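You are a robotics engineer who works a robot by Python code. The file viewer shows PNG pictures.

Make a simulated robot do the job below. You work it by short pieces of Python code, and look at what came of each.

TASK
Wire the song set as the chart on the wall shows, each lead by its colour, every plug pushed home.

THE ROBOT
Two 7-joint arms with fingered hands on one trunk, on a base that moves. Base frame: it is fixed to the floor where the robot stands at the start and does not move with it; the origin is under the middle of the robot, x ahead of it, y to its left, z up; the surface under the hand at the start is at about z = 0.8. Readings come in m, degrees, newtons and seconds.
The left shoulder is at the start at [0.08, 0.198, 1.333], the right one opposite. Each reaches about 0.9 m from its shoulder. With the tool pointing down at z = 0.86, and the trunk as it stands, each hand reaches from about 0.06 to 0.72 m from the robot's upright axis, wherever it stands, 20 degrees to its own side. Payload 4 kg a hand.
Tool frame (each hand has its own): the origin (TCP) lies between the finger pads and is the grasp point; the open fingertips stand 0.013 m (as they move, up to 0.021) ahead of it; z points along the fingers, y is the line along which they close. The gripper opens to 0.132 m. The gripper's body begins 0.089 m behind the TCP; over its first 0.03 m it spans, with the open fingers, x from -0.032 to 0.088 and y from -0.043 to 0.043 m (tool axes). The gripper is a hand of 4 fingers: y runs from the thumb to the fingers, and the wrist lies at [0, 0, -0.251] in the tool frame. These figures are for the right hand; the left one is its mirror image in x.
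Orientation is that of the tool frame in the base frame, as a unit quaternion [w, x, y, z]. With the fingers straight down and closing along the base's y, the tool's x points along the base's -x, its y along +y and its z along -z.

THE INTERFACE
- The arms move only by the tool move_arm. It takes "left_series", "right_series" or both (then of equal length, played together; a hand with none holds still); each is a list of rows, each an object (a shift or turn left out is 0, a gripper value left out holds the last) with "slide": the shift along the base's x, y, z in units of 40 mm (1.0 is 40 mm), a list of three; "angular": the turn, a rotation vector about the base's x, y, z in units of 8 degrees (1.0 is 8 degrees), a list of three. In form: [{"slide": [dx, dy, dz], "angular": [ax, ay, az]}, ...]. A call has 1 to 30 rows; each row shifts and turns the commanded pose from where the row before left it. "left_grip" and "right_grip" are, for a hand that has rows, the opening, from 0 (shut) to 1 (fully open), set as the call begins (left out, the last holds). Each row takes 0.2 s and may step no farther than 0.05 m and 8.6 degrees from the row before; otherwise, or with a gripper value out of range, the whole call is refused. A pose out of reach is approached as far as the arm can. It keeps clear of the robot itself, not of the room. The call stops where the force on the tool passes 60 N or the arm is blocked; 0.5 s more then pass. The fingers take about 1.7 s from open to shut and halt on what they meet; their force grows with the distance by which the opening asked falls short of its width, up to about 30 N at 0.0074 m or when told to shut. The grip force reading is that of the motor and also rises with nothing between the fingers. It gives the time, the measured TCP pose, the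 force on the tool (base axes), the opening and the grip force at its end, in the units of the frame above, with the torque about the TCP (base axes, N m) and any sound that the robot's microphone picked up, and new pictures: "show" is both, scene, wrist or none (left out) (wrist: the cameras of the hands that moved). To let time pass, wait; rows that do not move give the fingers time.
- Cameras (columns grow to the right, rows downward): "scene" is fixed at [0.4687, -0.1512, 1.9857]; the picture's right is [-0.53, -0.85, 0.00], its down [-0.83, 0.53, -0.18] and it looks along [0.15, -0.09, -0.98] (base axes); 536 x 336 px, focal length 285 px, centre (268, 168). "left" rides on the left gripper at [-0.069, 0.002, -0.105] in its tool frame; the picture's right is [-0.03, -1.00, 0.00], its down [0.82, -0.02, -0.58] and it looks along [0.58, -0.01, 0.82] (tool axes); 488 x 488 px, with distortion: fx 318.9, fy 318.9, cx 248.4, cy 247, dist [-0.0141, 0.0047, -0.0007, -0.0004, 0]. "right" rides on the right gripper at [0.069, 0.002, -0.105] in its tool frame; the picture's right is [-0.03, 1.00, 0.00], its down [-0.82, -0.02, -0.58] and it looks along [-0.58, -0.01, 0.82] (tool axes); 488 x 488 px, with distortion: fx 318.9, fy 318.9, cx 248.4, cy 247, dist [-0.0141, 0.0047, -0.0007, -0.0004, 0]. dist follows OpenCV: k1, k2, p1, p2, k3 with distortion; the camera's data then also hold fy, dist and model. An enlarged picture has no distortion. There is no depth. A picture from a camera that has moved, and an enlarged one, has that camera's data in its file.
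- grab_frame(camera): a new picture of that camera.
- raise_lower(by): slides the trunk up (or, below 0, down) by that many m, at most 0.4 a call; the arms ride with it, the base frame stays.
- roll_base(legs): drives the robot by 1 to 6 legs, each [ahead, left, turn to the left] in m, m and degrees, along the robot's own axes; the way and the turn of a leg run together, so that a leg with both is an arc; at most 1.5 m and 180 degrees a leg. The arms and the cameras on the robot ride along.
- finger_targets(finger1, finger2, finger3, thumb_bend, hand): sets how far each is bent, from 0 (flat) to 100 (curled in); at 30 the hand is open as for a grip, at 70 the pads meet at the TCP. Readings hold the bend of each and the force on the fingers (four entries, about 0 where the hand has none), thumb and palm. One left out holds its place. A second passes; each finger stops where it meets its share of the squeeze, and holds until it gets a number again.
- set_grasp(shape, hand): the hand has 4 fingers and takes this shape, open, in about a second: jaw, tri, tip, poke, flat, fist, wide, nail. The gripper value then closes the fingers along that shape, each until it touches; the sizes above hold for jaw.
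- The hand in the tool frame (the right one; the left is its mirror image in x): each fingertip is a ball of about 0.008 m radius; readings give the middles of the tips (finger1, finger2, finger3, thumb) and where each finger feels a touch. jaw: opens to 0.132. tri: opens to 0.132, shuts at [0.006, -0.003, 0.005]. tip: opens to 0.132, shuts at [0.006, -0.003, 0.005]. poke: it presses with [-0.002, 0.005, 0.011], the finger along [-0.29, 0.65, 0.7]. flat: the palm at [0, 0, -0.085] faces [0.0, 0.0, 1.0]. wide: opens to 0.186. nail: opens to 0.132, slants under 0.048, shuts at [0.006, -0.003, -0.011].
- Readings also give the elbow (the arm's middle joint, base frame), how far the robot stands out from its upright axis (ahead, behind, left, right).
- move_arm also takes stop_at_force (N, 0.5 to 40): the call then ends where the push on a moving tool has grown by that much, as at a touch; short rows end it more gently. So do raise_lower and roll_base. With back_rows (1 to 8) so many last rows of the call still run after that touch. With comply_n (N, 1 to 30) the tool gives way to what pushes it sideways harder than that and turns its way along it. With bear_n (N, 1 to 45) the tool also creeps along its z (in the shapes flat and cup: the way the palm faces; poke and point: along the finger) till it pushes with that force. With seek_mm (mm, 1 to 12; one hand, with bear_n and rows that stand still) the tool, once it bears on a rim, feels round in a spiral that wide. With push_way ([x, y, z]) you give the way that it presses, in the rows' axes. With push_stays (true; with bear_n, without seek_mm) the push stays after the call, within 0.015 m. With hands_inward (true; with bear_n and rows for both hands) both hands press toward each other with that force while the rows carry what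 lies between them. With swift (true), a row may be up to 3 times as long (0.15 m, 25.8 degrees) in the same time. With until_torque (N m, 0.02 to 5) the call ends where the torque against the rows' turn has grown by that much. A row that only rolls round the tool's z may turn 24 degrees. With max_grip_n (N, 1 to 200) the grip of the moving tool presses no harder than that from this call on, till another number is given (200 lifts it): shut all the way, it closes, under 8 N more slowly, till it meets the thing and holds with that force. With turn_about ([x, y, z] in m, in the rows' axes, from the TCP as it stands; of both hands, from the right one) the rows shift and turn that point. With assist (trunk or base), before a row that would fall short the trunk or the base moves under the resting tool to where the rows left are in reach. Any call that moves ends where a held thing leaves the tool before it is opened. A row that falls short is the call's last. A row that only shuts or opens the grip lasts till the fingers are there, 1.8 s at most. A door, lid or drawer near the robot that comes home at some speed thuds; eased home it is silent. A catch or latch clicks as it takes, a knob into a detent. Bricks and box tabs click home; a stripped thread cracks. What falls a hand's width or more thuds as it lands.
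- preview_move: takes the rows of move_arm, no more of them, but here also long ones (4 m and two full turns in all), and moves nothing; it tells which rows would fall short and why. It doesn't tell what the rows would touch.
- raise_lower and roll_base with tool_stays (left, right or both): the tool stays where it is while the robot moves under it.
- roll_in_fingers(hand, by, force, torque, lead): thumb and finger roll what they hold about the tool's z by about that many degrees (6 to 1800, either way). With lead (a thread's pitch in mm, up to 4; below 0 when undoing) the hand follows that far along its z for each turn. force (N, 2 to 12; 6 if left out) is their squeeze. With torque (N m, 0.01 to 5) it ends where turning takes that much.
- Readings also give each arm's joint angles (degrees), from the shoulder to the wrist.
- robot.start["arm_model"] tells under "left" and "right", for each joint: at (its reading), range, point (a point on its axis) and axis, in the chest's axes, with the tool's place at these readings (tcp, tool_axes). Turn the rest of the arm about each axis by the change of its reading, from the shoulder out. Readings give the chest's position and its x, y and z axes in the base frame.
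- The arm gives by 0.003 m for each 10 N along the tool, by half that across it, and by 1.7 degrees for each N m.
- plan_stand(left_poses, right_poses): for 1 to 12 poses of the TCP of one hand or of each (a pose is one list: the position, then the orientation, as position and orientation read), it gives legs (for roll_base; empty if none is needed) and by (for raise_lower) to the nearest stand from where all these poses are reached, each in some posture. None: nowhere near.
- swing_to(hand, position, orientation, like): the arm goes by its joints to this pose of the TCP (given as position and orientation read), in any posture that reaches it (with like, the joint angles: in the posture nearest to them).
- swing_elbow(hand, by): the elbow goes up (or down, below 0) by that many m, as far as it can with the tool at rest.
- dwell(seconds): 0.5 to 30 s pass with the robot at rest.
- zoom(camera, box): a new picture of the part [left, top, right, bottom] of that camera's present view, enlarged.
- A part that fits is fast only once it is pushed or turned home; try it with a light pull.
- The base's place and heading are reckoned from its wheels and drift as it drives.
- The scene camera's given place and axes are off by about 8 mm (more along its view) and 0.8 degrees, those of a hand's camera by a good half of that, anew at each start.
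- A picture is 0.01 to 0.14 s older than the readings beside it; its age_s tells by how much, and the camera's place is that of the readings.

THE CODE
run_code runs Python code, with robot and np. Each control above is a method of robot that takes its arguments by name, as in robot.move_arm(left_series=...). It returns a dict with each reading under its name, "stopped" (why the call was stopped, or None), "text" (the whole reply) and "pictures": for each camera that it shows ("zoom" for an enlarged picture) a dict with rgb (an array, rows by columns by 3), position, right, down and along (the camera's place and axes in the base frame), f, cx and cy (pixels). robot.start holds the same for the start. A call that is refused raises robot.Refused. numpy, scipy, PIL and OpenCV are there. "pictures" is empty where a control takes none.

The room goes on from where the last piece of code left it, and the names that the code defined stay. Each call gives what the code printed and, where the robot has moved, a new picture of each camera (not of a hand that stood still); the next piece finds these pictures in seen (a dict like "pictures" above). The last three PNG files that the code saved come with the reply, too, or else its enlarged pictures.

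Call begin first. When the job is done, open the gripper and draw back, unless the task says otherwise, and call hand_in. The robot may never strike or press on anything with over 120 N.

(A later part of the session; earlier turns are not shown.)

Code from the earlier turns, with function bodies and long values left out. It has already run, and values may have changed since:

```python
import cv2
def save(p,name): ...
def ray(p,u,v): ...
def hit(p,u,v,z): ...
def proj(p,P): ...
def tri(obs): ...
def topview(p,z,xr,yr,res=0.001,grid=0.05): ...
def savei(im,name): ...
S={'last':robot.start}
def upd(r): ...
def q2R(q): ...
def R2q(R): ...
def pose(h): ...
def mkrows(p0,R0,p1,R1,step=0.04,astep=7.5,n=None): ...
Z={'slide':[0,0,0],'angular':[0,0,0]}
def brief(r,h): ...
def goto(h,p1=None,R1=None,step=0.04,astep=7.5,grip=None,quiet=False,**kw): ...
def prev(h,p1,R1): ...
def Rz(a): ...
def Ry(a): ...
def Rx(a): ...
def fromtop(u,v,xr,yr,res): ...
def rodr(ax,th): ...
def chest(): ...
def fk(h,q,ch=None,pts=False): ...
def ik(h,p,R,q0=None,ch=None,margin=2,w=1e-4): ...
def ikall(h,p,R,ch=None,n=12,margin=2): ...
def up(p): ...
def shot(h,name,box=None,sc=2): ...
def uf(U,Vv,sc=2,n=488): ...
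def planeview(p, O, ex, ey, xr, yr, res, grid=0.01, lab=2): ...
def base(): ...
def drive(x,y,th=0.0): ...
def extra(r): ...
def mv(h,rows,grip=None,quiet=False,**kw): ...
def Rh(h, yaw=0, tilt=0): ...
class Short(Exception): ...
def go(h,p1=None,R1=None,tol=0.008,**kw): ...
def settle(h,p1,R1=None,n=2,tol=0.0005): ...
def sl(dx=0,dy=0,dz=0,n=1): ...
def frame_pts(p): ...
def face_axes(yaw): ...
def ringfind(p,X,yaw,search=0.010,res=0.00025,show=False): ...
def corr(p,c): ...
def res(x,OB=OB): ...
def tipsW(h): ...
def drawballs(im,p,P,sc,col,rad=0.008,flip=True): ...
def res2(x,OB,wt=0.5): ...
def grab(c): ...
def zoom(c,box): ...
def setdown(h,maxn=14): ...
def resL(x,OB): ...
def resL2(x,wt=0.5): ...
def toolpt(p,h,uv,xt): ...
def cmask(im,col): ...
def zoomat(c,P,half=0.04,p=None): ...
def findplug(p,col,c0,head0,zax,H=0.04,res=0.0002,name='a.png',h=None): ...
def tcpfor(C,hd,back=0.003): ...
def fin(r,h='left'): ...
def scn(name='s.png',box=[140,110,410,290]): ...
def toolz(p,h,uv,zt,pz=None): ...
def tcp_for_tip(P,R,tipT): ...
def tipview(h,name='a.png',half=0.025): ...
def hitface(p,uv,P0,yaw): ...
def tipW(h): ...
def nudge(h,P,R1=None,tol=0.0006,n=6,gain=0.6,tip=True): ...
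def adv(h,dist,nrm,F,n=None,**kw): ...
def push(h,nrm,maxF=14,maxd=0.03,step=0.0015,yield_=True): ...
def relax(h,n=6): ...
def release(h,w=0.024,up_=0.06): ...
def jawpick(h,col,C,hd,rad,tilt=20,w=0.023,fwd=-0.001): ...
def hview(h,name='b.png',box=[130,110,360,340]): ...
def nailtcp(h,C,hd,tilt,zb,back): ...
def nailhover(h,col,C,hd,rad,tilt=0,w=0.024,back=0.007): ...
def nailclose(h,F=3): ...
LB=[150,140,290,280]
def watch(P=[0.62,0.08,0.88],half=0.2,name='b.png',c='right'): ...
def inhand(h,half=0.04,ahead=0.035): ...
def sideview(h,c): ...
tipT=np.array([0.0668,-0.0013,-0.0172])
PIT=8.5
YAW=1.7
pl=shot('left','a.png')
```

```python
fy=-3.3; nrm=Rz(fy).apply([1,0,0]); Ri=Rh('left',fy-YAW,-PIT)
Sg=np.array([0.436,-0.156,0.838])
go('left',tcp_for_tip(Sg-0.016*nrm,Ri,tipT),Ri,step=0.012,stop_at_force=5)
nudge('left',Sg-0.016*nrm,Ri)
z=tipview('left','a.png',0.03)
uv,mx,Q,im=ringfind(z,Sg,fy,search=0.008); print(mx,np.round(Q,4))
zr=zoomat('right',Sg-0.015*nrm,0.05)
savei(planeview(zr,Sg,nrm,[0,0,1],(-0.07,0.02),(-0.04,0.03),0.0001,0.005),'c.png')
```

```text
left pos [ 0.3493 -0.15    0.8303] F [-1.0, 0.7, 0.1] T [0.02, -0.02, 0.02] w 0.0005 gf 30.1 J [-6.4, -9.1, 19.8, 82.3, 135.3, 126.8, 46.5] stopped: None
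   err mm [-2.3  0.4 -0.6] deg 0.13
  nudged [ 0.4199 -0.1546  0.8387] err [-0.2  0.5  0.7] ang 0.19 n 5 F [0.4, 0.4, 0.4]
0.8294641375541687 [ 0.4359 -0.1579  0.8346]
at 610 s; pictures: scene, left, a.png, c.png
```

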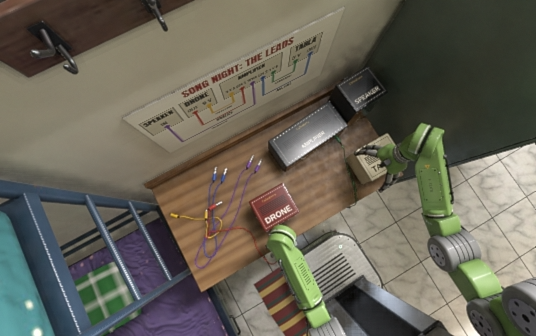

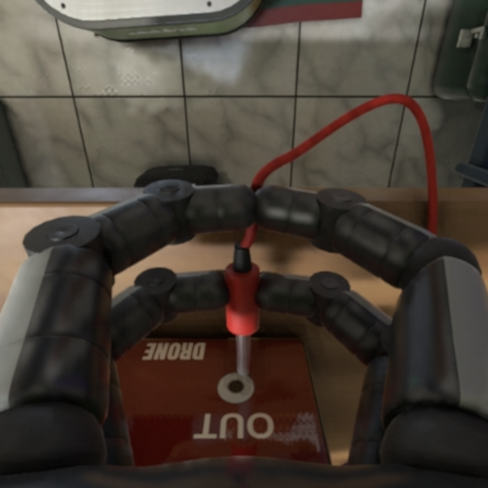

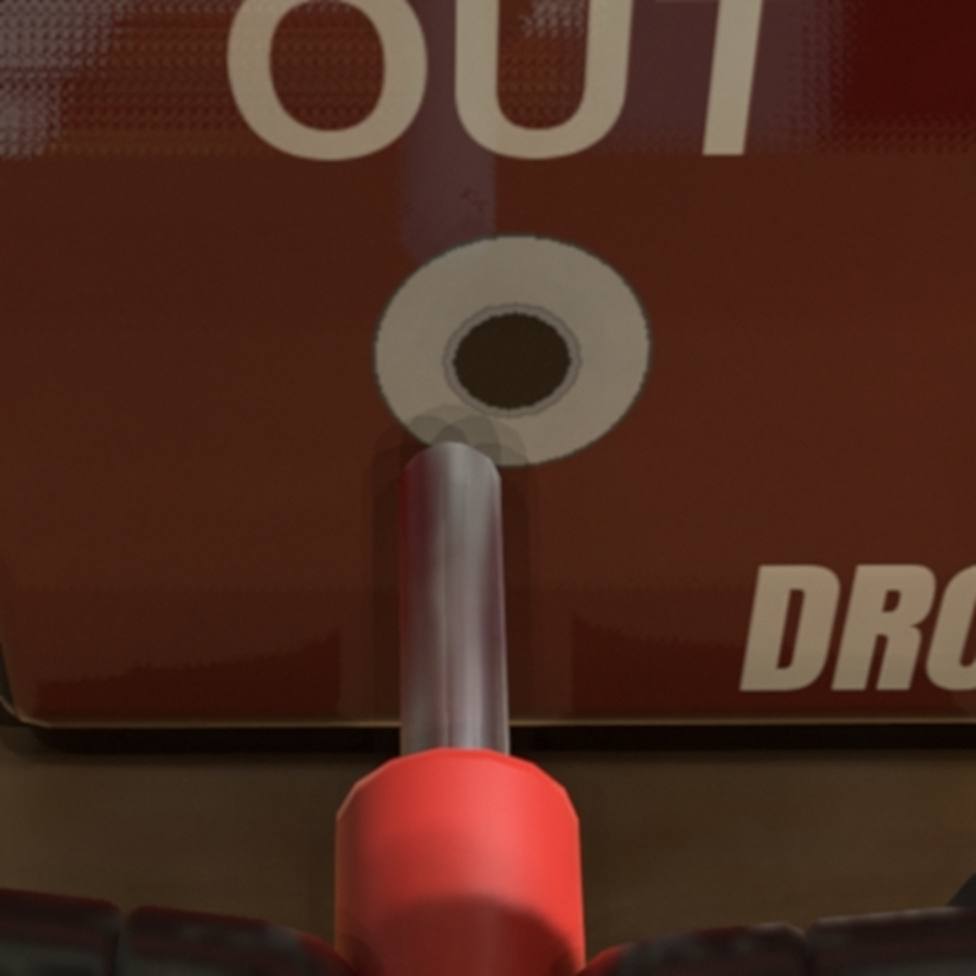

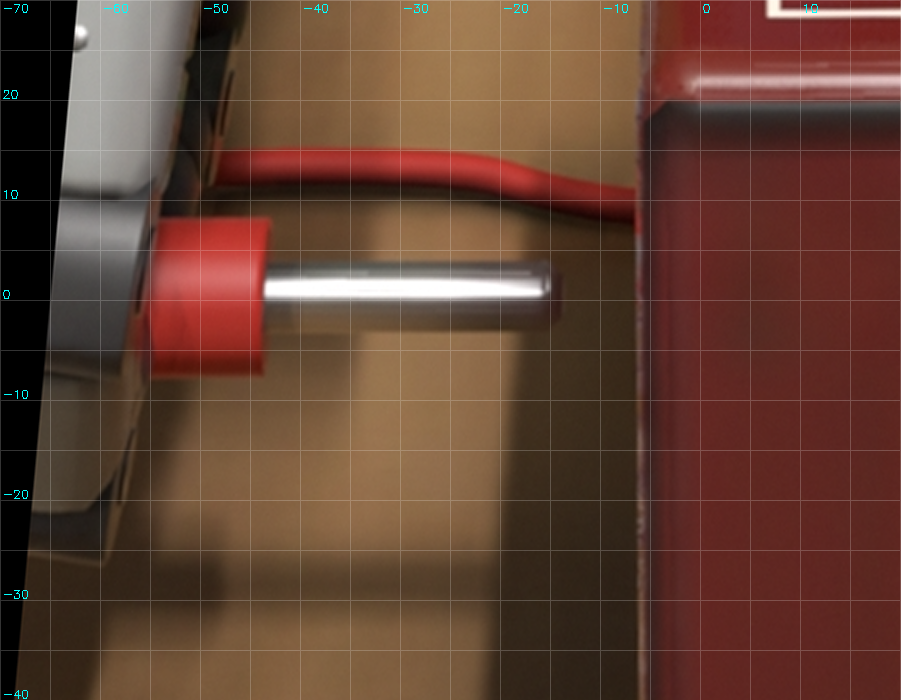

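```python
t=tipW('left'); lat=np.cross([0,0,1],nrm)
nudge('left',t+0.006*nrm-0.0036*lat,Ri)
z=tipview('left','a.png',0.025)
```

```text
nudged [ 0.4262 -0.1587  0.8386] err [ 0.5 -0.2 -0.1] ang 0.13 n 2 F [-0.5, 0.7, 0.2]
at 616 s; pictures: scene, left, a.png
```

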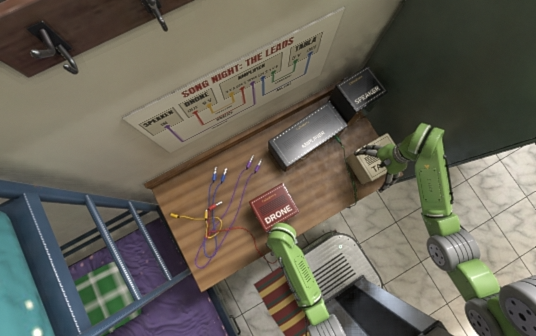

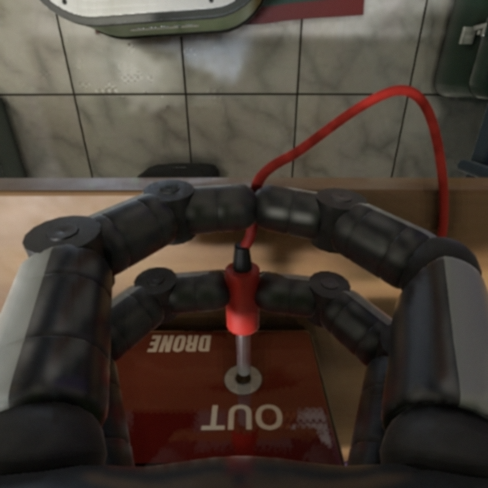

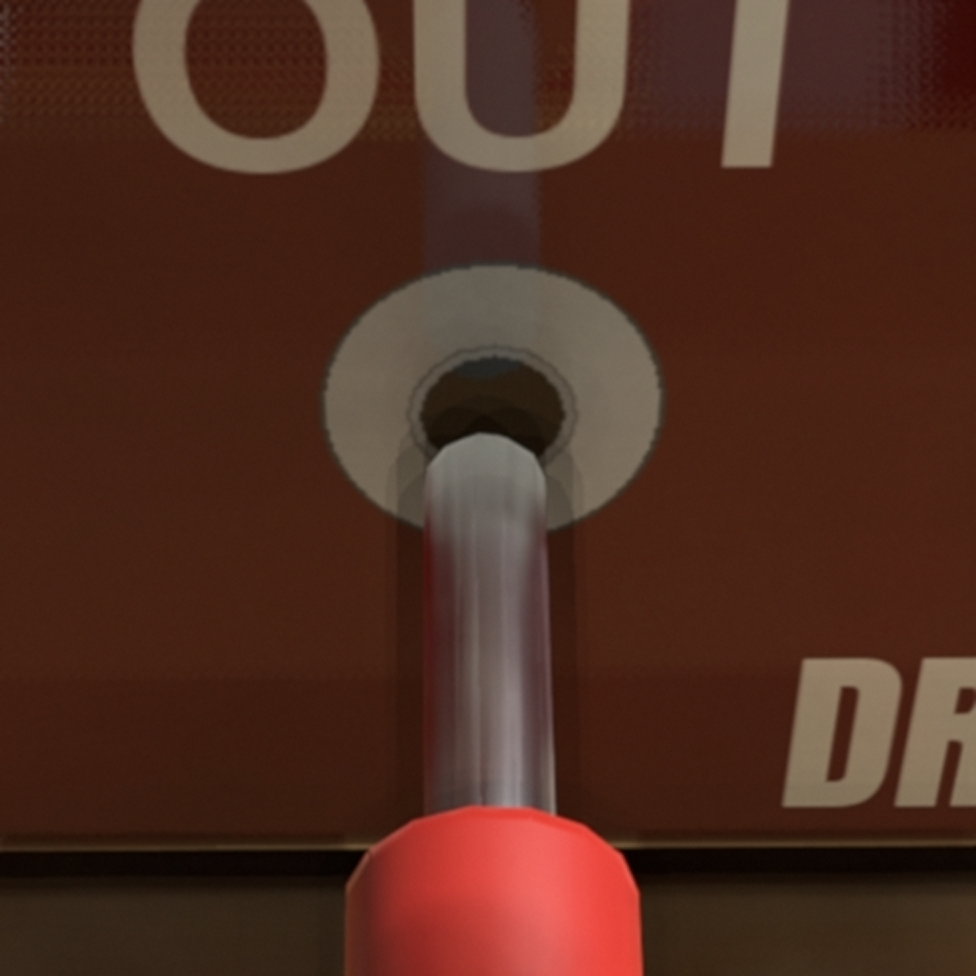

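```python
r=push('left',nrm,9,maxd=0.0225)
z=tipview('left','a.png',0.04)
```

```text
d 1.6 lat 0.2 z 1.6 [-0.48, -0.15, -0.25] [-0.01, 0.0, 0.03] 29.8
  d 2.5 lat -0.2 z -0.2 [-0.18, -0.17, -0.41] [0.01, -0.01, 0.05] 30.1
  d 3.8 lat 1.1 z 1.1 [-0.28, 0.19, -0.24] [0.01, 0.0, -0.02] 29.7
  d 5.7 lat 0.5 z -0.6 [-0.03, -0.13, -0.39] [0.01, 0.04, -0.03] 30.1
  d 7.7 lat 1.1 z 0.3 [-0.54, -0.26, -0.58] [-0.04, -0.02, 0.03] 30.0
  d 8.9 lat 0.8 z 0.2 [-0.53, -0.39, -0.7] [-0.04, 0.01, -0.02] 30.2
  d 8.3 lat -0.5 z -0.2 [-0.15, 0.17, -1.0] [0.02, 0.01, -0.02] 29.9
  d 10.3 lat -1.1 z 0.3 [-0.16, 0.13, -0.65] [-0.01, 0.0, -0.01] 30.3
  d 12.4 lat 0.8 z 0.4 [-0.46, 0.04, -0.81] [-0.04, 0.02, -0.01] 29.9
  d 13.6 lat -0.3 z -1.3 [-0.59, -0.09, -0.62] [0.0, 0.02, -0.04] 30.1
  d 14.6 lat 0.6 z 0.3 [-2.62, 0.16, 0.04] [-0.03, -0.01, 0.0] 29.4
  d 15.8 lat 0.2 z -0.7 [-3.75, -0.09, -0.21] [-0.02, -0.05, 0.01] 29.6
  d 18.3 lat -0.4 z 0.6 [-2.74, 0.47, -0.08] [-0.01, 0.01, 0.01] 29.8
  d 19.3 lat -0.1 z 0.7 [-3.0, 0.06, -0.11] [0.01, 0.02, -0.05] 30.1
  d 22.8 lat -0.1 z 0.3 [-2.51, -0.26, -0.77] [0.0, -0.01, -0.01] 30.0
at 635 s; pictures: scene, left, a.png
```

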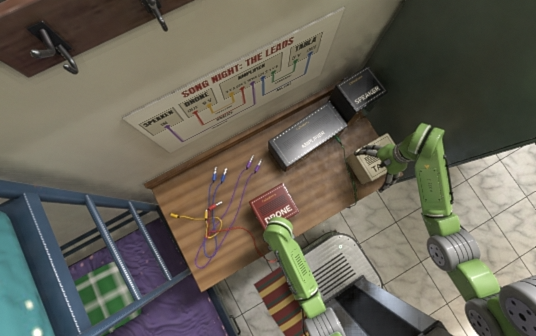

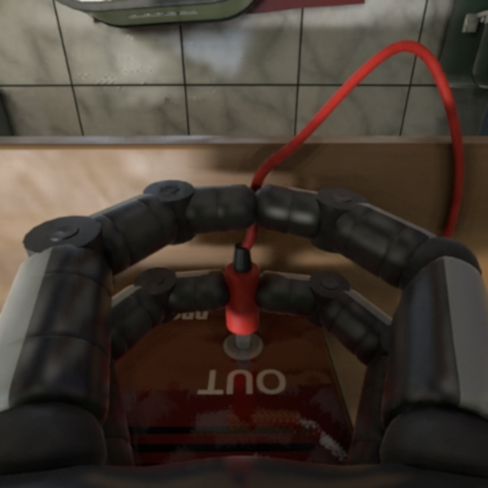

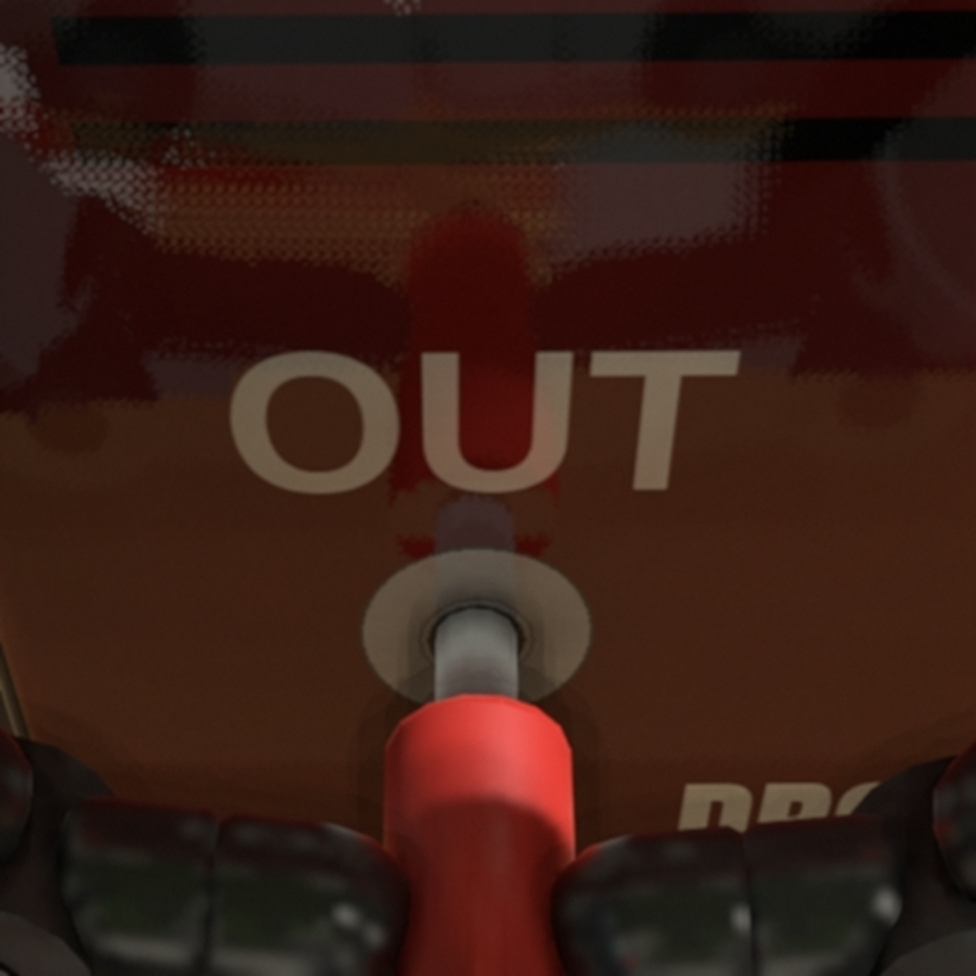

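```python
def upright(h,deg,yaw):
    global tipT
    sx=1 if h=='left' else -1
    tw=tipW(h)
    mv(h,[Z]*3,grip=0,max_grip_n=10,quiet=True)
    n=int(np.ceil(abs(deg)/2))
    for i in range(n):
        p,R=pose(h); ax=Rz(yaw).apply([0,-1,0])
        r=mv(h,[{'slide':[0,0,0],'angular':[float(a) for a in ax*deg/n/8]}]+[Z]*2,turn_about=[float(a) for a in R.apply([0.018*sx,0,-0.010])],quiet=True)
        print('  turn',r[h+'_mean force'],r[h+'_ft_torque'],r[h+'_finger forces'])
    mv(h,[Z]*4,grip=0,max_grip_n=200,quiet=True)
    p,R=pose(h); tipT=R.inv().apply(tw-p); print('tipT',tipT.round(4))
upright('left',8,fy)
z=tipview('left','a.png',0.04)
zr=zoomat('right',Sg-0.015*nrm+[0,0,0.03],0.08)
savei(planeview(zr,Sg,nrm,[0,0,1],(-0.08,0.03),(-0.03,0.11),0.0002,0.01),'c.png')
```

```text
turn [-0.71, -0.53, 0.01] [0.04, -0.05, -0.02] [0.1, 11.0, 9.7, 0.0, 0.0, 0.0]
  turn [-0.1, -0.48, 0.39] [0.02, 0.0, -0.01] [0.0, 10.8, 9.6, 0.0, 0.0, 0.0]
  turn [-1.0, -0.56, 1.6] [0.01, -0.03, -0.01] [0.1, 11.2, 9.4, 0.0, 0.1, 0.1]
  turn [0.03, -1.09, 1.07] [-0.01, 0.05, -0.05] [0.1, 11.1, 9.4, 0.0, 0.0, 0.0]
tipT [ 0.0677 -0.     -0.0109]
at 648 s; pictures: scene, left, a.png, c.png
```

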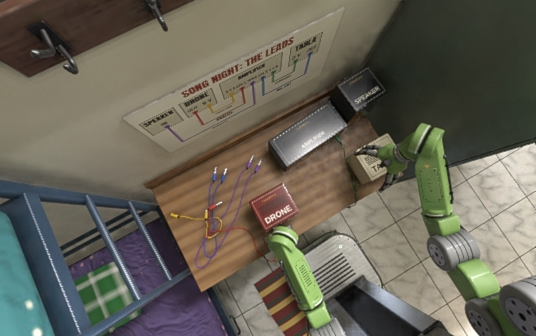

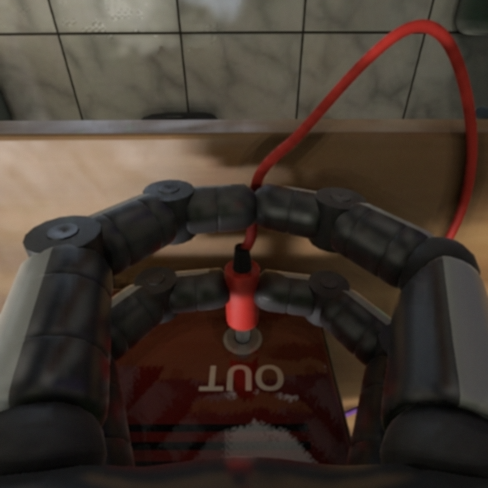

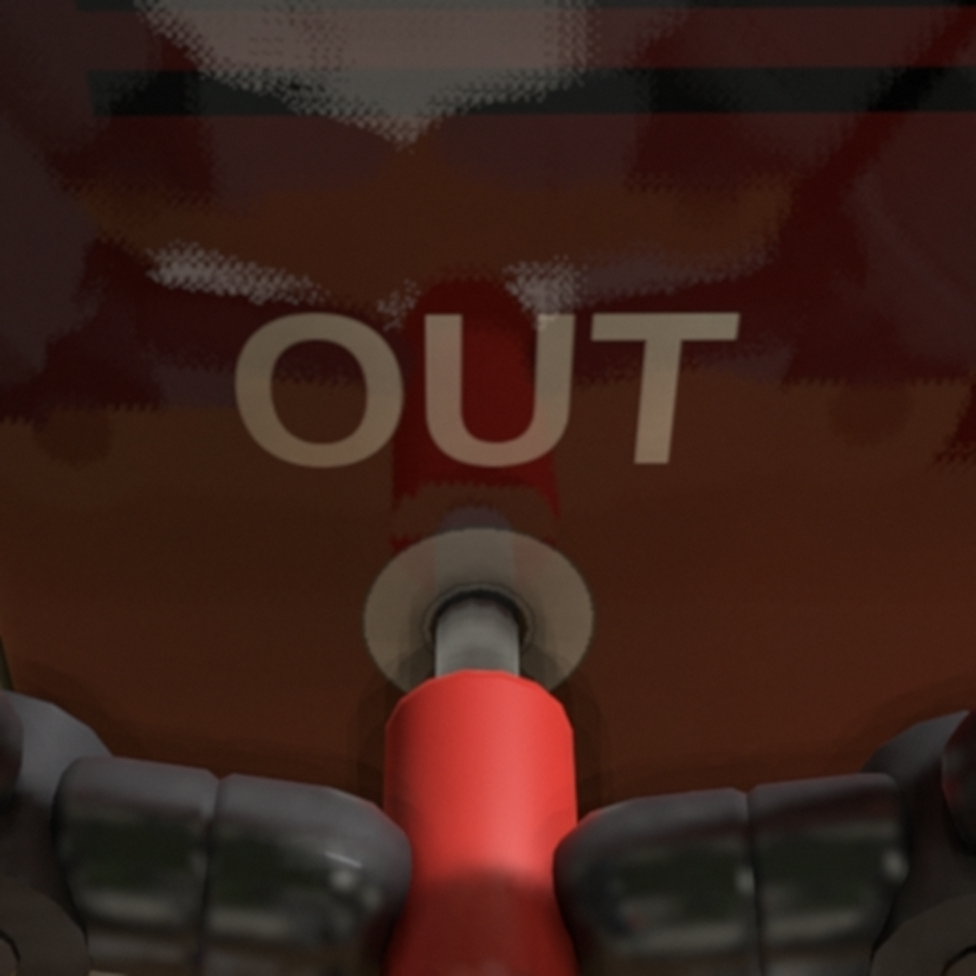

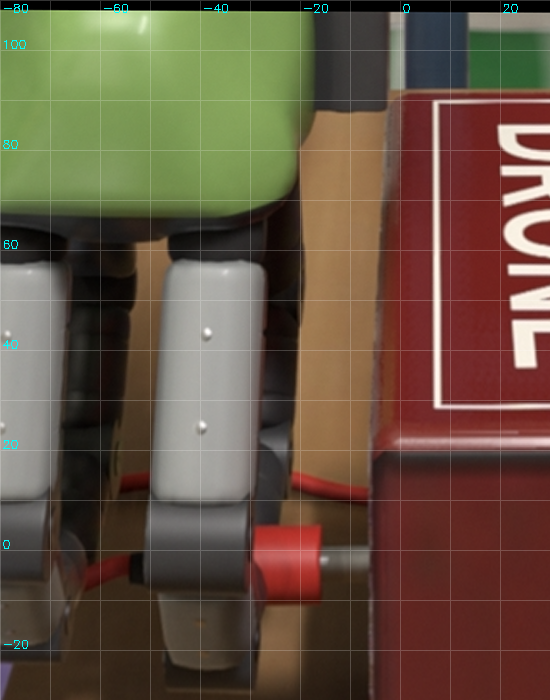

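```python
r=mv('left',sl(dz=0.0012)+[Z]*2,quiet=True)
r=push('left',nrm,13,maxd=0.0225)
z=tipview('left','a.png',0.05)
zr=zoomat('right',Sg-0.015*nrm+[0,0,0.03],0.08)
savei(planeview(zr,Sg,nrm,[0,0,1],(-0.08,0.03),(-0.03,0.11),0.0002,0.01),'c.png')
```

```text
d 0.2 lat 0.2 z 0.1 [-2.5, -1.29, -0.83] [0.02, 0.01, -0.02] 29.9
  d 0.4 lat 0.3 z -0.3 [-5.24, -0.65, -0.27] [0.0, -0.02, -0.03] 29.8
  d 0.3 lat -0.8 z -0.4 [-6.57, -0.37, -0.38] [-0.05, -0.05, -0.04] 30.0
  d 2.2 lat -0.1 z -0.2 [-7.02, 1.04, -0.76] [-0.01, -0.05, 0.03] 30.0
  d 3.5 lat 0.6 z -1.6 [-7.43, 0.61, -0.21] [0.0, 0.0, 0.02] 29.8
  d 4.9 lat 1.7 z -0.4 [-8.06, 1.96, 0.86] [-0.01, -0.11, 0.07] 30.1
  d 6.9 lat 0.6 z -0.2 [-7.85, 2.8, 0.23] [-0.02, -0.07, 0.03] 30.4
  d 8.1 lat 0.3 z -0.5 [-7.76, 2.22, 0.86] [-0.05, -0.07, 0.03] 30.1
  d 10.2 lat 0.4 z -0.9 [-8.46, 2.23, -0.07] [-0.04, -0.07, -0.01] 29.8
  d 10.2 lat 0.4 z -0.8 [-8.96, 1.85, -0.04] [-0.03, -0.05, 0.0] 30.3
  d 13.2 lat 1.3 z -0.9 [-8.33, 2.62, 0.56] [-0.04, -0.09, 0.01] 29.8
  d 14.1 lat 2.0 z -0.9 [-8.55, 2.12, -0.06] [-0.01, -0.05, -0.03] 29.9
  d 16.6 lat 2.4 z -0.4 [-8.13, 2.91, 0.11] [-0.01, -0.03, -0.04] 30.0
  d 17.0 lat 1.9 z -0.2 [-7.6, 2.08, -0.47] [0.01, -0.03, -0.05] 30.0
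  d 17.1 lat 1.9 z -0.2 [-8.41, 1.98, -0.51] [-0.03, -0.08, -0.03] 29.7
at 670 s; pictures: scene, left, a.png, c.png
```

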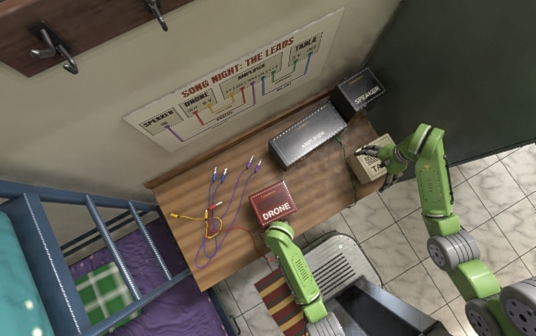

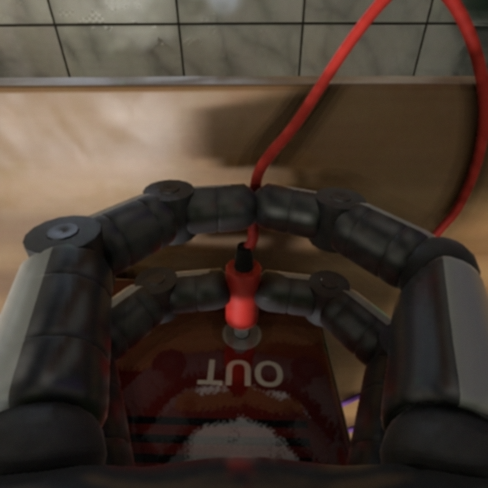

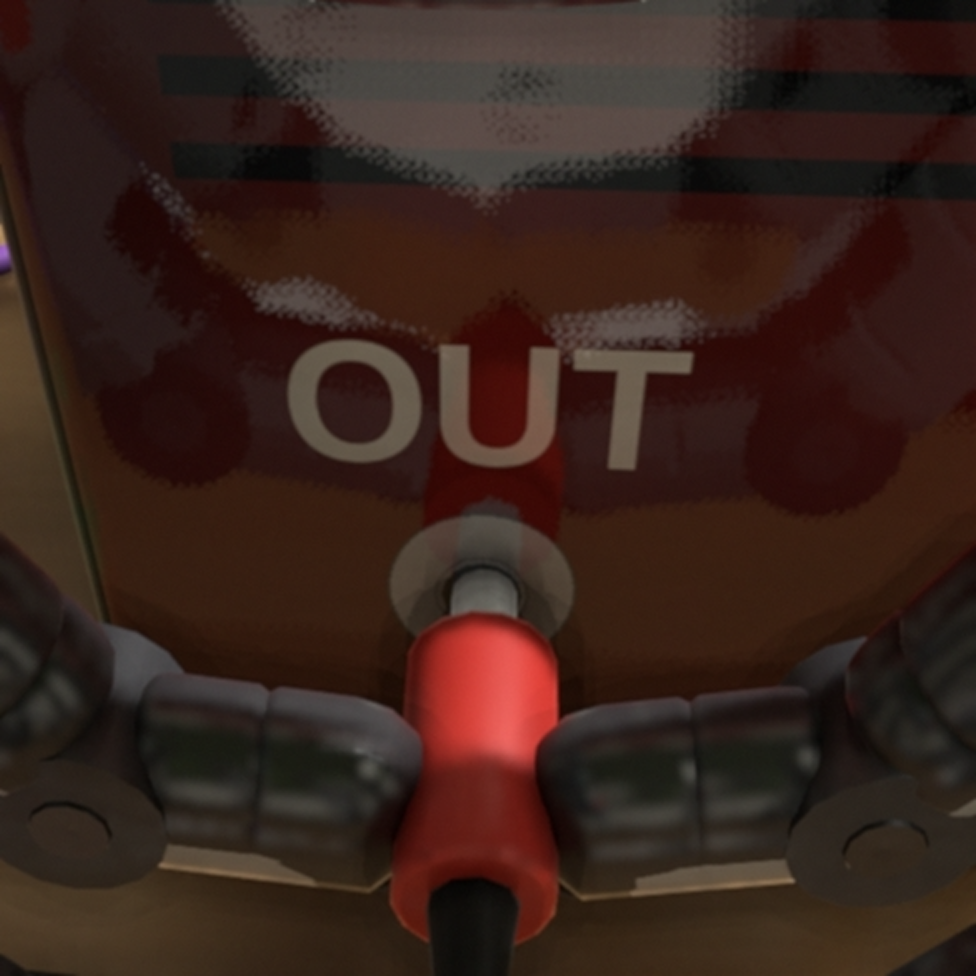

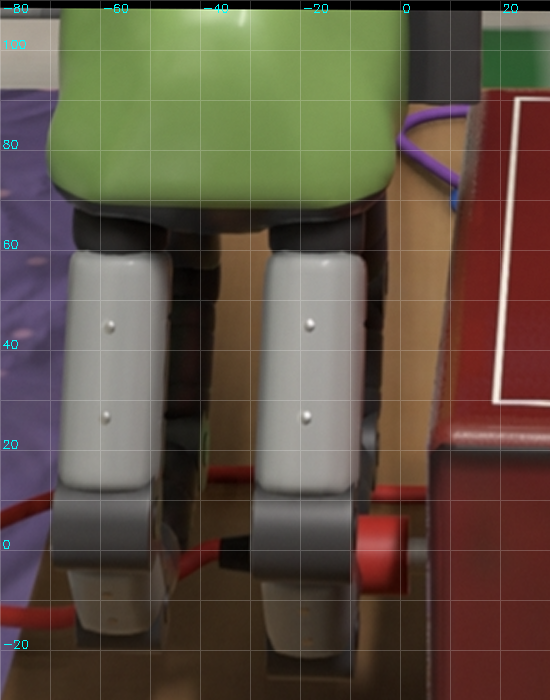

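```python
relax('left')
r=upd(robot.set_grasp(shape='fist',hand='right')); extra(r)
Rf=Rh('right',70,25)
prev('right',[0.535,-0.225,0.96],Rf)
go('right',[0.50,-0.38,1.0],Rf,tol=0.02,step=0.03)
go('right',[0.535,-0.225,0.96],Rf,tol=0.02,step=0.02)
r=mv('right',sl(dz=-0.05,n=12),stop_at_force=4)
scn('s.png',[220,150,340,260])
```

```text
relax [ 0.466  -0.1594  0.8389] [-5.8, 1.86, 0.45]
  relax [ 0.4677 -0.1583  0.8403] [-2.15, 0.01, -1.6]
every row is in reach
right fingertips at the last pose, as now bent (base frame): [[0.531, -0.238, 0.945], [0.534, -0.208, 0.968], [0.541, -0.212, 0.97], [0.535, -0.244, 0.951]]
  right pos [ 0.4972 -0.3812  0.9974] F [0.5, 0.2, 0.0] T [0.01, 0.03, -0.02] w 0.0 gf 0.0 J [-3.6, -4.2, 44.5, 71.9, 159.3, 125.3, -13.5] stopped: None
   err mm [-2.8 -1.2 -2.6] deg 0.35
  right pos [ 0.5364 -0.2245  0.9621] F [0.0, 0.7, -0.7] T [-0.02, -0.02, 0.0] w 0.0 gf 0.1 J [-22.0, 18.9, 20.5, 66.4, 163.8, 107.2, 10.2] stopped: None
   err mm [1.4 0.5 2.1] deg 0.41
   !! right hand out of reach, approached as far as the arm can: row 5 (row 5: joint 5 at its end (1 is at the shoulder); short by 0.004 m and 0.0 degrees)
   !! stopped in row 5 (right hand): the force on the tool changed by as much as was asked; the commanded pose now lies on the row's line, as far along as the tool got
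  right pos [ 0.5347 -0.2247  0.9445] F [-0.5, 0.2, 0.0] T [0.0, -0.04, 0.0] w 0.0 gf 0.0 J [-22.1, 20.7, 15.6, 69.4, 163.9, 107.1, 10.3] stopped: stopped in row 5 (right hand): the force on the tool changed by as much as was asked; the commanded pose now lies on the row's line, as far along as the tool got
at 686 s; pictures: scene, right, s.png
```

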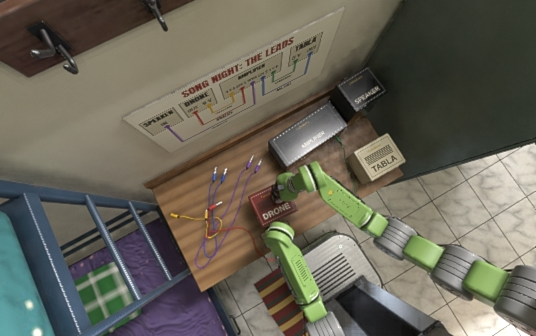

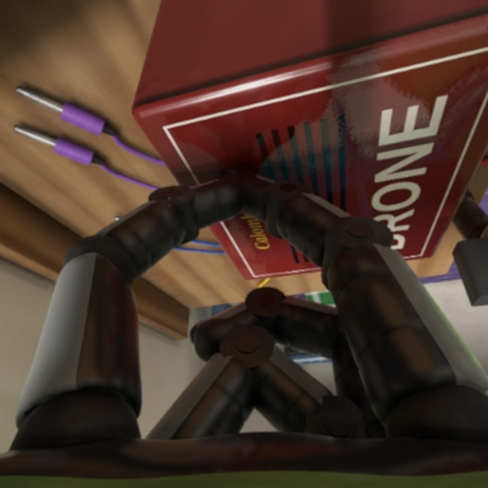

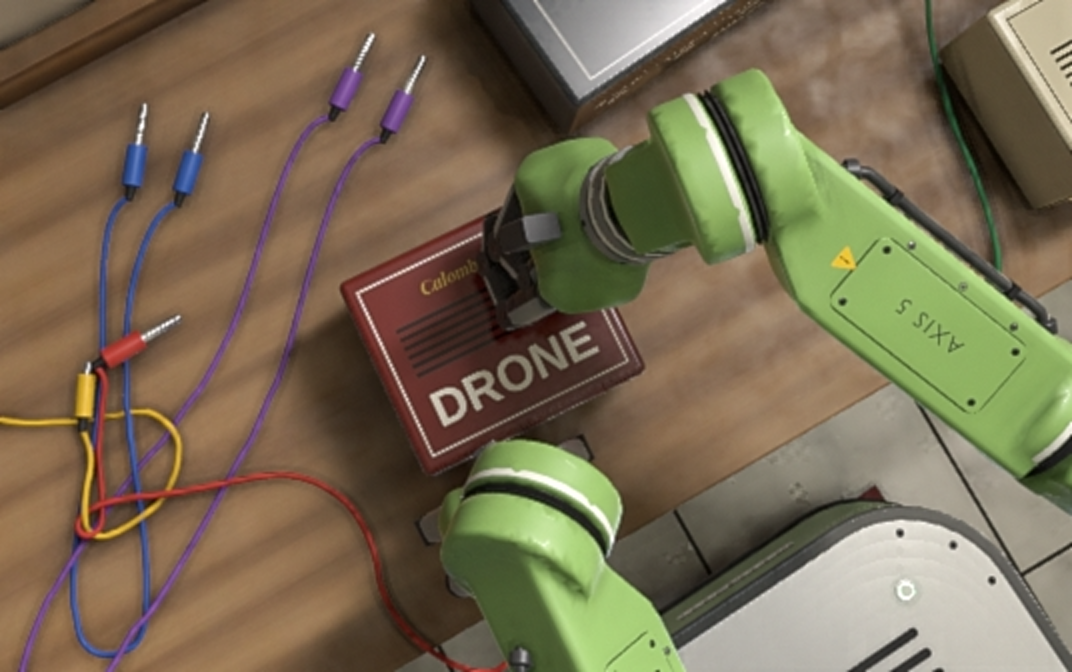

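```python
for yw,tl in ((55,20),(45,20),(35,20),(45,15),(30,25)):
    q,e,a=ik('right',np.array([0.54,-0.20,0.915]),Rh('right',yw,tl),margin=0); print(yw,tl,np.round(q),round(e,4),fk('right',q,pts=True)[2][5].round(3))
print(fk('left',S['last']['left_joint angles'],pts=True)[2][5].round(3))
```

```text
55 20 [-28.  25.  13.  63. 159.  99.  33.] 0.0 [ 0.491 -0.27   1.151]
45 20 [-29.  23.  13.  64. 155.  98.  45.] 0.0 [ 0.479 -0.261  1.151]
35 20 [-31.  24.  12.  66. 151.  98.  56.] 0.0 [ 0.47  -0.249  1.151]
45 15 [-30.  29.  11.  60. 152. 103.  43.] 0.0 [ 0.494 -0.246  1.158]
30 25 [-32.  19.  14.  70. 152.  92.  65.] 0.0 [ 0.448 -0.253  1.143]
[ 0.4   -0.152  1.08 ]
at 686 s; pictures: none, as the robot has not moved
```

```python
Rf=Rh('right',55,20)
go('right',[0.54,-0.205,0.95],Rf,tol=0.01,step=0.015)
r=mv('right',sl(dz=-0.04,n=12),stop_at_force=4)
r=mv('right',[Z]*10,bear_n=25,push_way=[0,0,-1],push_stays=True); fin(r,'right'); brief(r,'left')
def push(h,nrm,maxF=14,maxd=0.03,step=0.0015,yield_=True):
    o='right' if h=='left' else 'left'
    p0=tipW(h); r=S['last']; snap=False
    for i in range(int(round(maxd/step))):
        d=nrm*step
        F=np.array(r.get(h+'_mean force',[0,0,0])) if i>0 else np.zeros(3)
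        lat=F-(F@nrm)*nrm
        if yield_ and np.linalg.norm(lat)>1.5: d=d+np.clip(lat*0.00012,-0.0006,0.0006)
        r=mv(h,sl(*d)+[Z]*2,quiet=True); snap|='snap' in r['text']
        if h+'_mean force' not in r: break
        F=np.array(r[h+'_mean force']); e=tipW(h)-p0
        print('  d %.1f lat %.1f z %.1f'%(e@nrm*1000,e@np.cross([0,0,1],nrm)*1000,e[2]*1000),F.tolist(),'other',r[o+'_ft_force'])
        if -F@nrm>maxF or r['stopped']: break
    return r
if S['last']['right_ft_force'][2]>15:
    nrm=Rz(-4.5).apply([1,0,0])
    r=push('left',nrm,20,maxd=0.0225)
z=tipview('left','a.png',0.05)
```

```text
right pos [ 0.5415 -0.2049  0.9489] F [0.0, 0.7, 0.1] T [-0.01, 0.01, 0.0] w 0.0 gf 0.1 J [-27.4, 24.0, 15.3, 66.9, 155.1, 107.0, 29.0] stopped: None
   err mm [ 1.5  0.1 -1.1] deg 0.57
   !! stopped in row 4 (right hand): the force on the tool changed by as much as was asked; the commanded pose now lies on the row's line, as far along as the tool got
  right pos [ 0.5412 -0.2028  0.9419] F [0.3, -0.3, 0.6] T [-0.01, 0.0, 0.01] w 0.0 gf 0.1 J [-27.4, 24.2, 14.6, 66.3, 155.9, 105.6, 29.5] stopped: stopped in row 4 (right hand): the force on the tool changed by as much as was asked; the commanded pose now lies on the row's line, as far along as the tool got
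  right pos [ 0.5412 -0.2023  0.9414] F [-8.0, -0.6, 24.0] T [-0.44, 0.28, -0.12] w 0.0 gf 0.1 J [-27.6, 25.0, 13.9, 65.2, 156.2, 104.3, 30.2] stopped: None
   mean [-6.26, 0.17, 21.16] ff [0.1, 0.0, 0.0, 0.0, 0.0, 0.1] tips [[0.018, -0.0044, 0.0049], [-0.0181, -0.0153, -0.0384], [-0.018, 0.0114, -0.0931], [0.0197, -0.011, 0.0014]]
  left pos [ 0.3978 -0.1512  0.8291] F [4.4, -0.9, -0.8] T [0.0, 0.11, -0.04] w 0.0 gf 29.4 J [-6.3, -10.1, 27.6, 78.9, 139.2, 119.8, 50.2] stopped: None
  d 1.0 lat -1.5 z 0.2 [-0.48, -0.63, -0.94] other [-7.1, 0.5, 25.5]
  d 1.2 lat -1.5 z 0.1 [-6.12, 0.47, 0.0] other [-6.0, 0.1, 24.5]
  d 1.1 lat -0.6 z -0.9 [-9.35, 0.99, 0.63] other [-4.2, 0.3, 23.3]
  d 1.8 lat -1.1 z 0.1 [-10.4, 1.03, 0.14] other [-5.5, 0.7, 25.1]
  d 3.0 lat -1.6 z -0.1 [-12.64, 2.39, 0.98] other [-3.8, 0.0, 24.8]
  d 7.0 lat -1.8 z -0.3 [-9.91, 1.43, -0.16] other [-4.9, 0.5, 24.9]
  d 6.6 lat -0.7 z -0.8 [-10.1, 1.41, 0.04] other [-4.6, 0.8, 24.3]
  d 7.9 lat -1.5 z -1.2 [-10.07, 0.94, 0.32] other [-4.4, -0.2, 24.5]
  d 11.0 lat -1.5 z -1.0 [-9.22, 1.11, 0.18] other [-5.3, -0.7, 24.9]
   !! heard: snap
  d 12.4 lat -1.7 z -0.8 [-9.78, 1.14, 0.66] other [-5.5, 0.2, 24.6]
  d 12.9 lat -2.3 z -0.6 [-10.41, 0.96, 0.33] other [-5.1, 1.0, 25.3]
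  d 13.2 lat -2.0 z -1.0 [-13.21, 0.06, 1.59] other [-3.4, 1.5, 24.0]
  d 15.9 lat -0.1 z -0.1 [-14.82, 2.35, 1.07] other [-2.1, 1.1, 23.6]
  d 16.1 lat 0.0 z -0.1 [-16.7, 1.93, 1.66] other [-2.6, 2.6, 23.0]
  d 16.0 lat -0.2 z -1.3 [-17.58, 2.99, 1.87] other [-0.7, 1.6, 25.5]
at 718 s; pictures: scene, right, left, a.png
```

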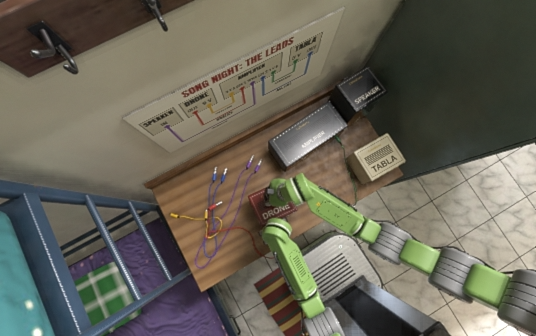

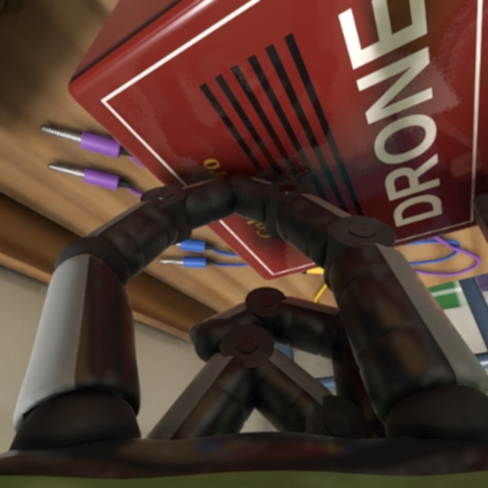

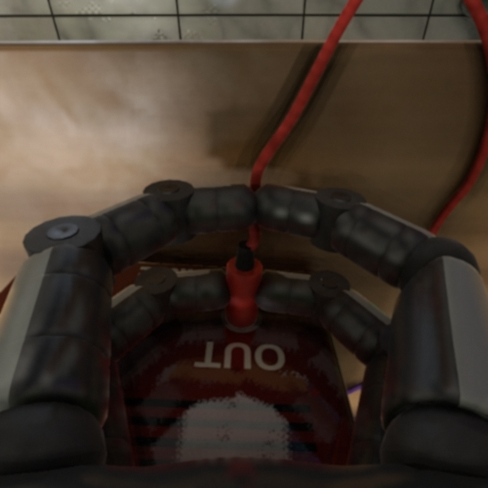

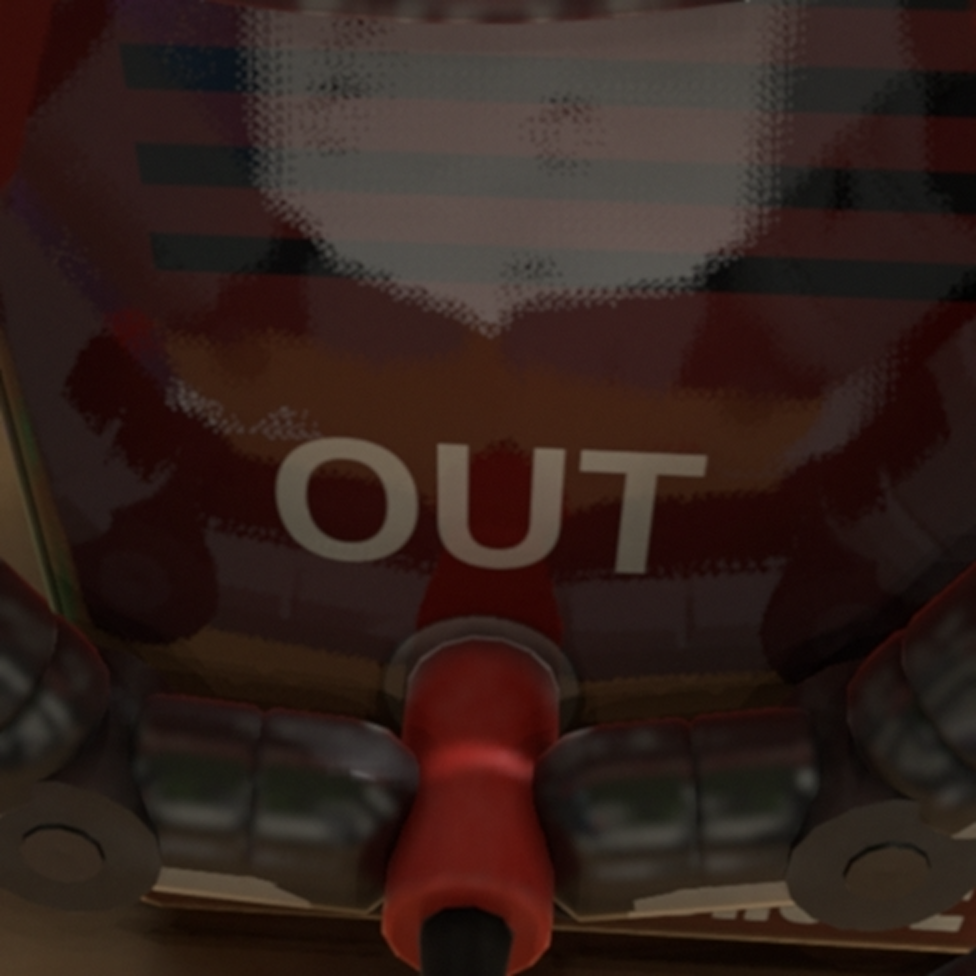

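```python
relax('left')
r=mv('left',[Z]*5,grip=0.026/0.132); fin(r)
r=mv('right',sl(dz=0.015,n=4)); 
go('right',[0.50,-0.36,1.02],Rh('right',45,15),tol=0.02,step=0.03)
r=mv('left',sl(dx=-0.004,dz=0.02,n=4),stop_at_force=4)
r=mv('left',sl(dx=-0.015,dz=0.06,n=3)+[Z])
shot('left','a.png')
go('left',[0.38,-0.10,0.98],Rh('left',0,0),tol=0.02,step=0.03)
go('right',[0.46,-0.50,1.06],Rh('right',0,10),tol=0.02,step=0.03)
drive(0.10,-0.31)
go('left',[0.52,0.07,0.95],Rh('left',-20,0),tol=0.02,step=0.03,grip=1.0)
r=mv('left',[Z]*5,quiet=True)
pl=shot('left','b.png')
savei(topview(pl,0.808,(0.44,0.72),(-0.10,0.20),0.0003,0.02),'c.png')
```

```text
relax [ 0.4806 -0.1592  0.8402] [-10.55, 0.63, -1.4]
  relax [ 0.4804 -0.1592  0.8403] [-4.6, 0.65, -0.89]
  relax [ 0.4803 -0.1593  0.8403] [-2.89, 1.28, -0.72]
  relax [ 0.4802 -0.1592  0.8404] [-0.84, 0.16, -0.91]
  left pos [ 0.413  -0.153   0.8304] F [-0.4, 0.3, -0.1] T [0.03, 0.03, -0.02] w 0.0268 gf 0.1 J [-6.1, -7.0, 26.7, 76.4, 139.6, 119.1, 50.6] stopped: None
   mean [-0.23, 0.06, 0.13] ff [0.1, 0.1, 0.0, 0.0, 0.0, 0.1] tips [[-0.0181, 0.0211, -0.0108], [0.0184, 0.0202, -0.011], [0.0185, -0.0207, -0.0106], [-0.0178, -0.0213, -0.0108]]
  right pos [ 0.5417 -0.2048  0.9379] F [0.0, -0.5, -0.1] T [-0.02, 0.0, 0.0] w 0.0 gf 0.0 J [-27.3, 24.0, 14.4, 66.1, 156.3, 104.7, 30.0] stopped: None
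  right pos [ 0.498  -0.3598  1.0193] F [-0.6, -0.4, -0.2] T [-0.02, -0.01, -0.03] w 0.0 gf 0.2 J [-13.9, 3.6, 35.6, 83.4, 134.0, 140.5, 8.0] stopped: None
   err mm [-2.   0.2 -0.7] deg 0.32
  left pos [ 0.4076 -0.1525  0.8489] F [0.2, 0.4, -0.4] T [-0.03, 0.0, 0.0] w 0.0268 gf 0.2 J [-6.2, -9.6, 29.3, 78.8, 137.6, 122.6, 48.6] stopped: None
  left pos [ 0.3935 -0.1536  0.9098] F [-0.1, -0.5, -0.1] T [0.0, -0.01, 0.02] w 0.0268 gf 0.0 J [-6.5, -16.4, 39.5, 83.4, 128.8, 136.2, 40.1] stopped: None
  left pos [ 0.3797 -0.0989  0.9797] F [-0.3, -0.4, -0.3] T [0.01, 0.0, 0.03] w 0.0268 gf 0.1 J [2.4, -26.1, 57.3, 83.9, 115.7, 153.1, 23.2] stopped: None
   err mm [-0.3  1.1 -0.3] deg 0.26
  right pos [ 0.4613 -0.5008  1.0602] F [0.3, 0.0, 0.8] T [-0.01, 0.0, 0.01] w 0.0 gf 0.1 J [-1.1, -11.9, 54.5, 82.9, 113.4, 155.2, 25.1] stopped: None
   err mm [ 1.3 -0.8  0.2] deg 0.49
base [0.095, -0.3161, 0.0] None [0.527, 0.275, 0.283, 0.275]
  left pos [0.5179 0.0706 0.9508] F [0.9, 0.0, 0.5] T [0.0, 0.0, -0.01] w 0.1322 gf 0.2 J [28.9, -13.9, 48.5, 73.3, 128.1, 137.6, -11.1] stopped: None
   err mm [-2.1  0.6  0.8] deg 0.24
at 750 s; pictures: scene, right, left, a.png, b.png, c.png
```

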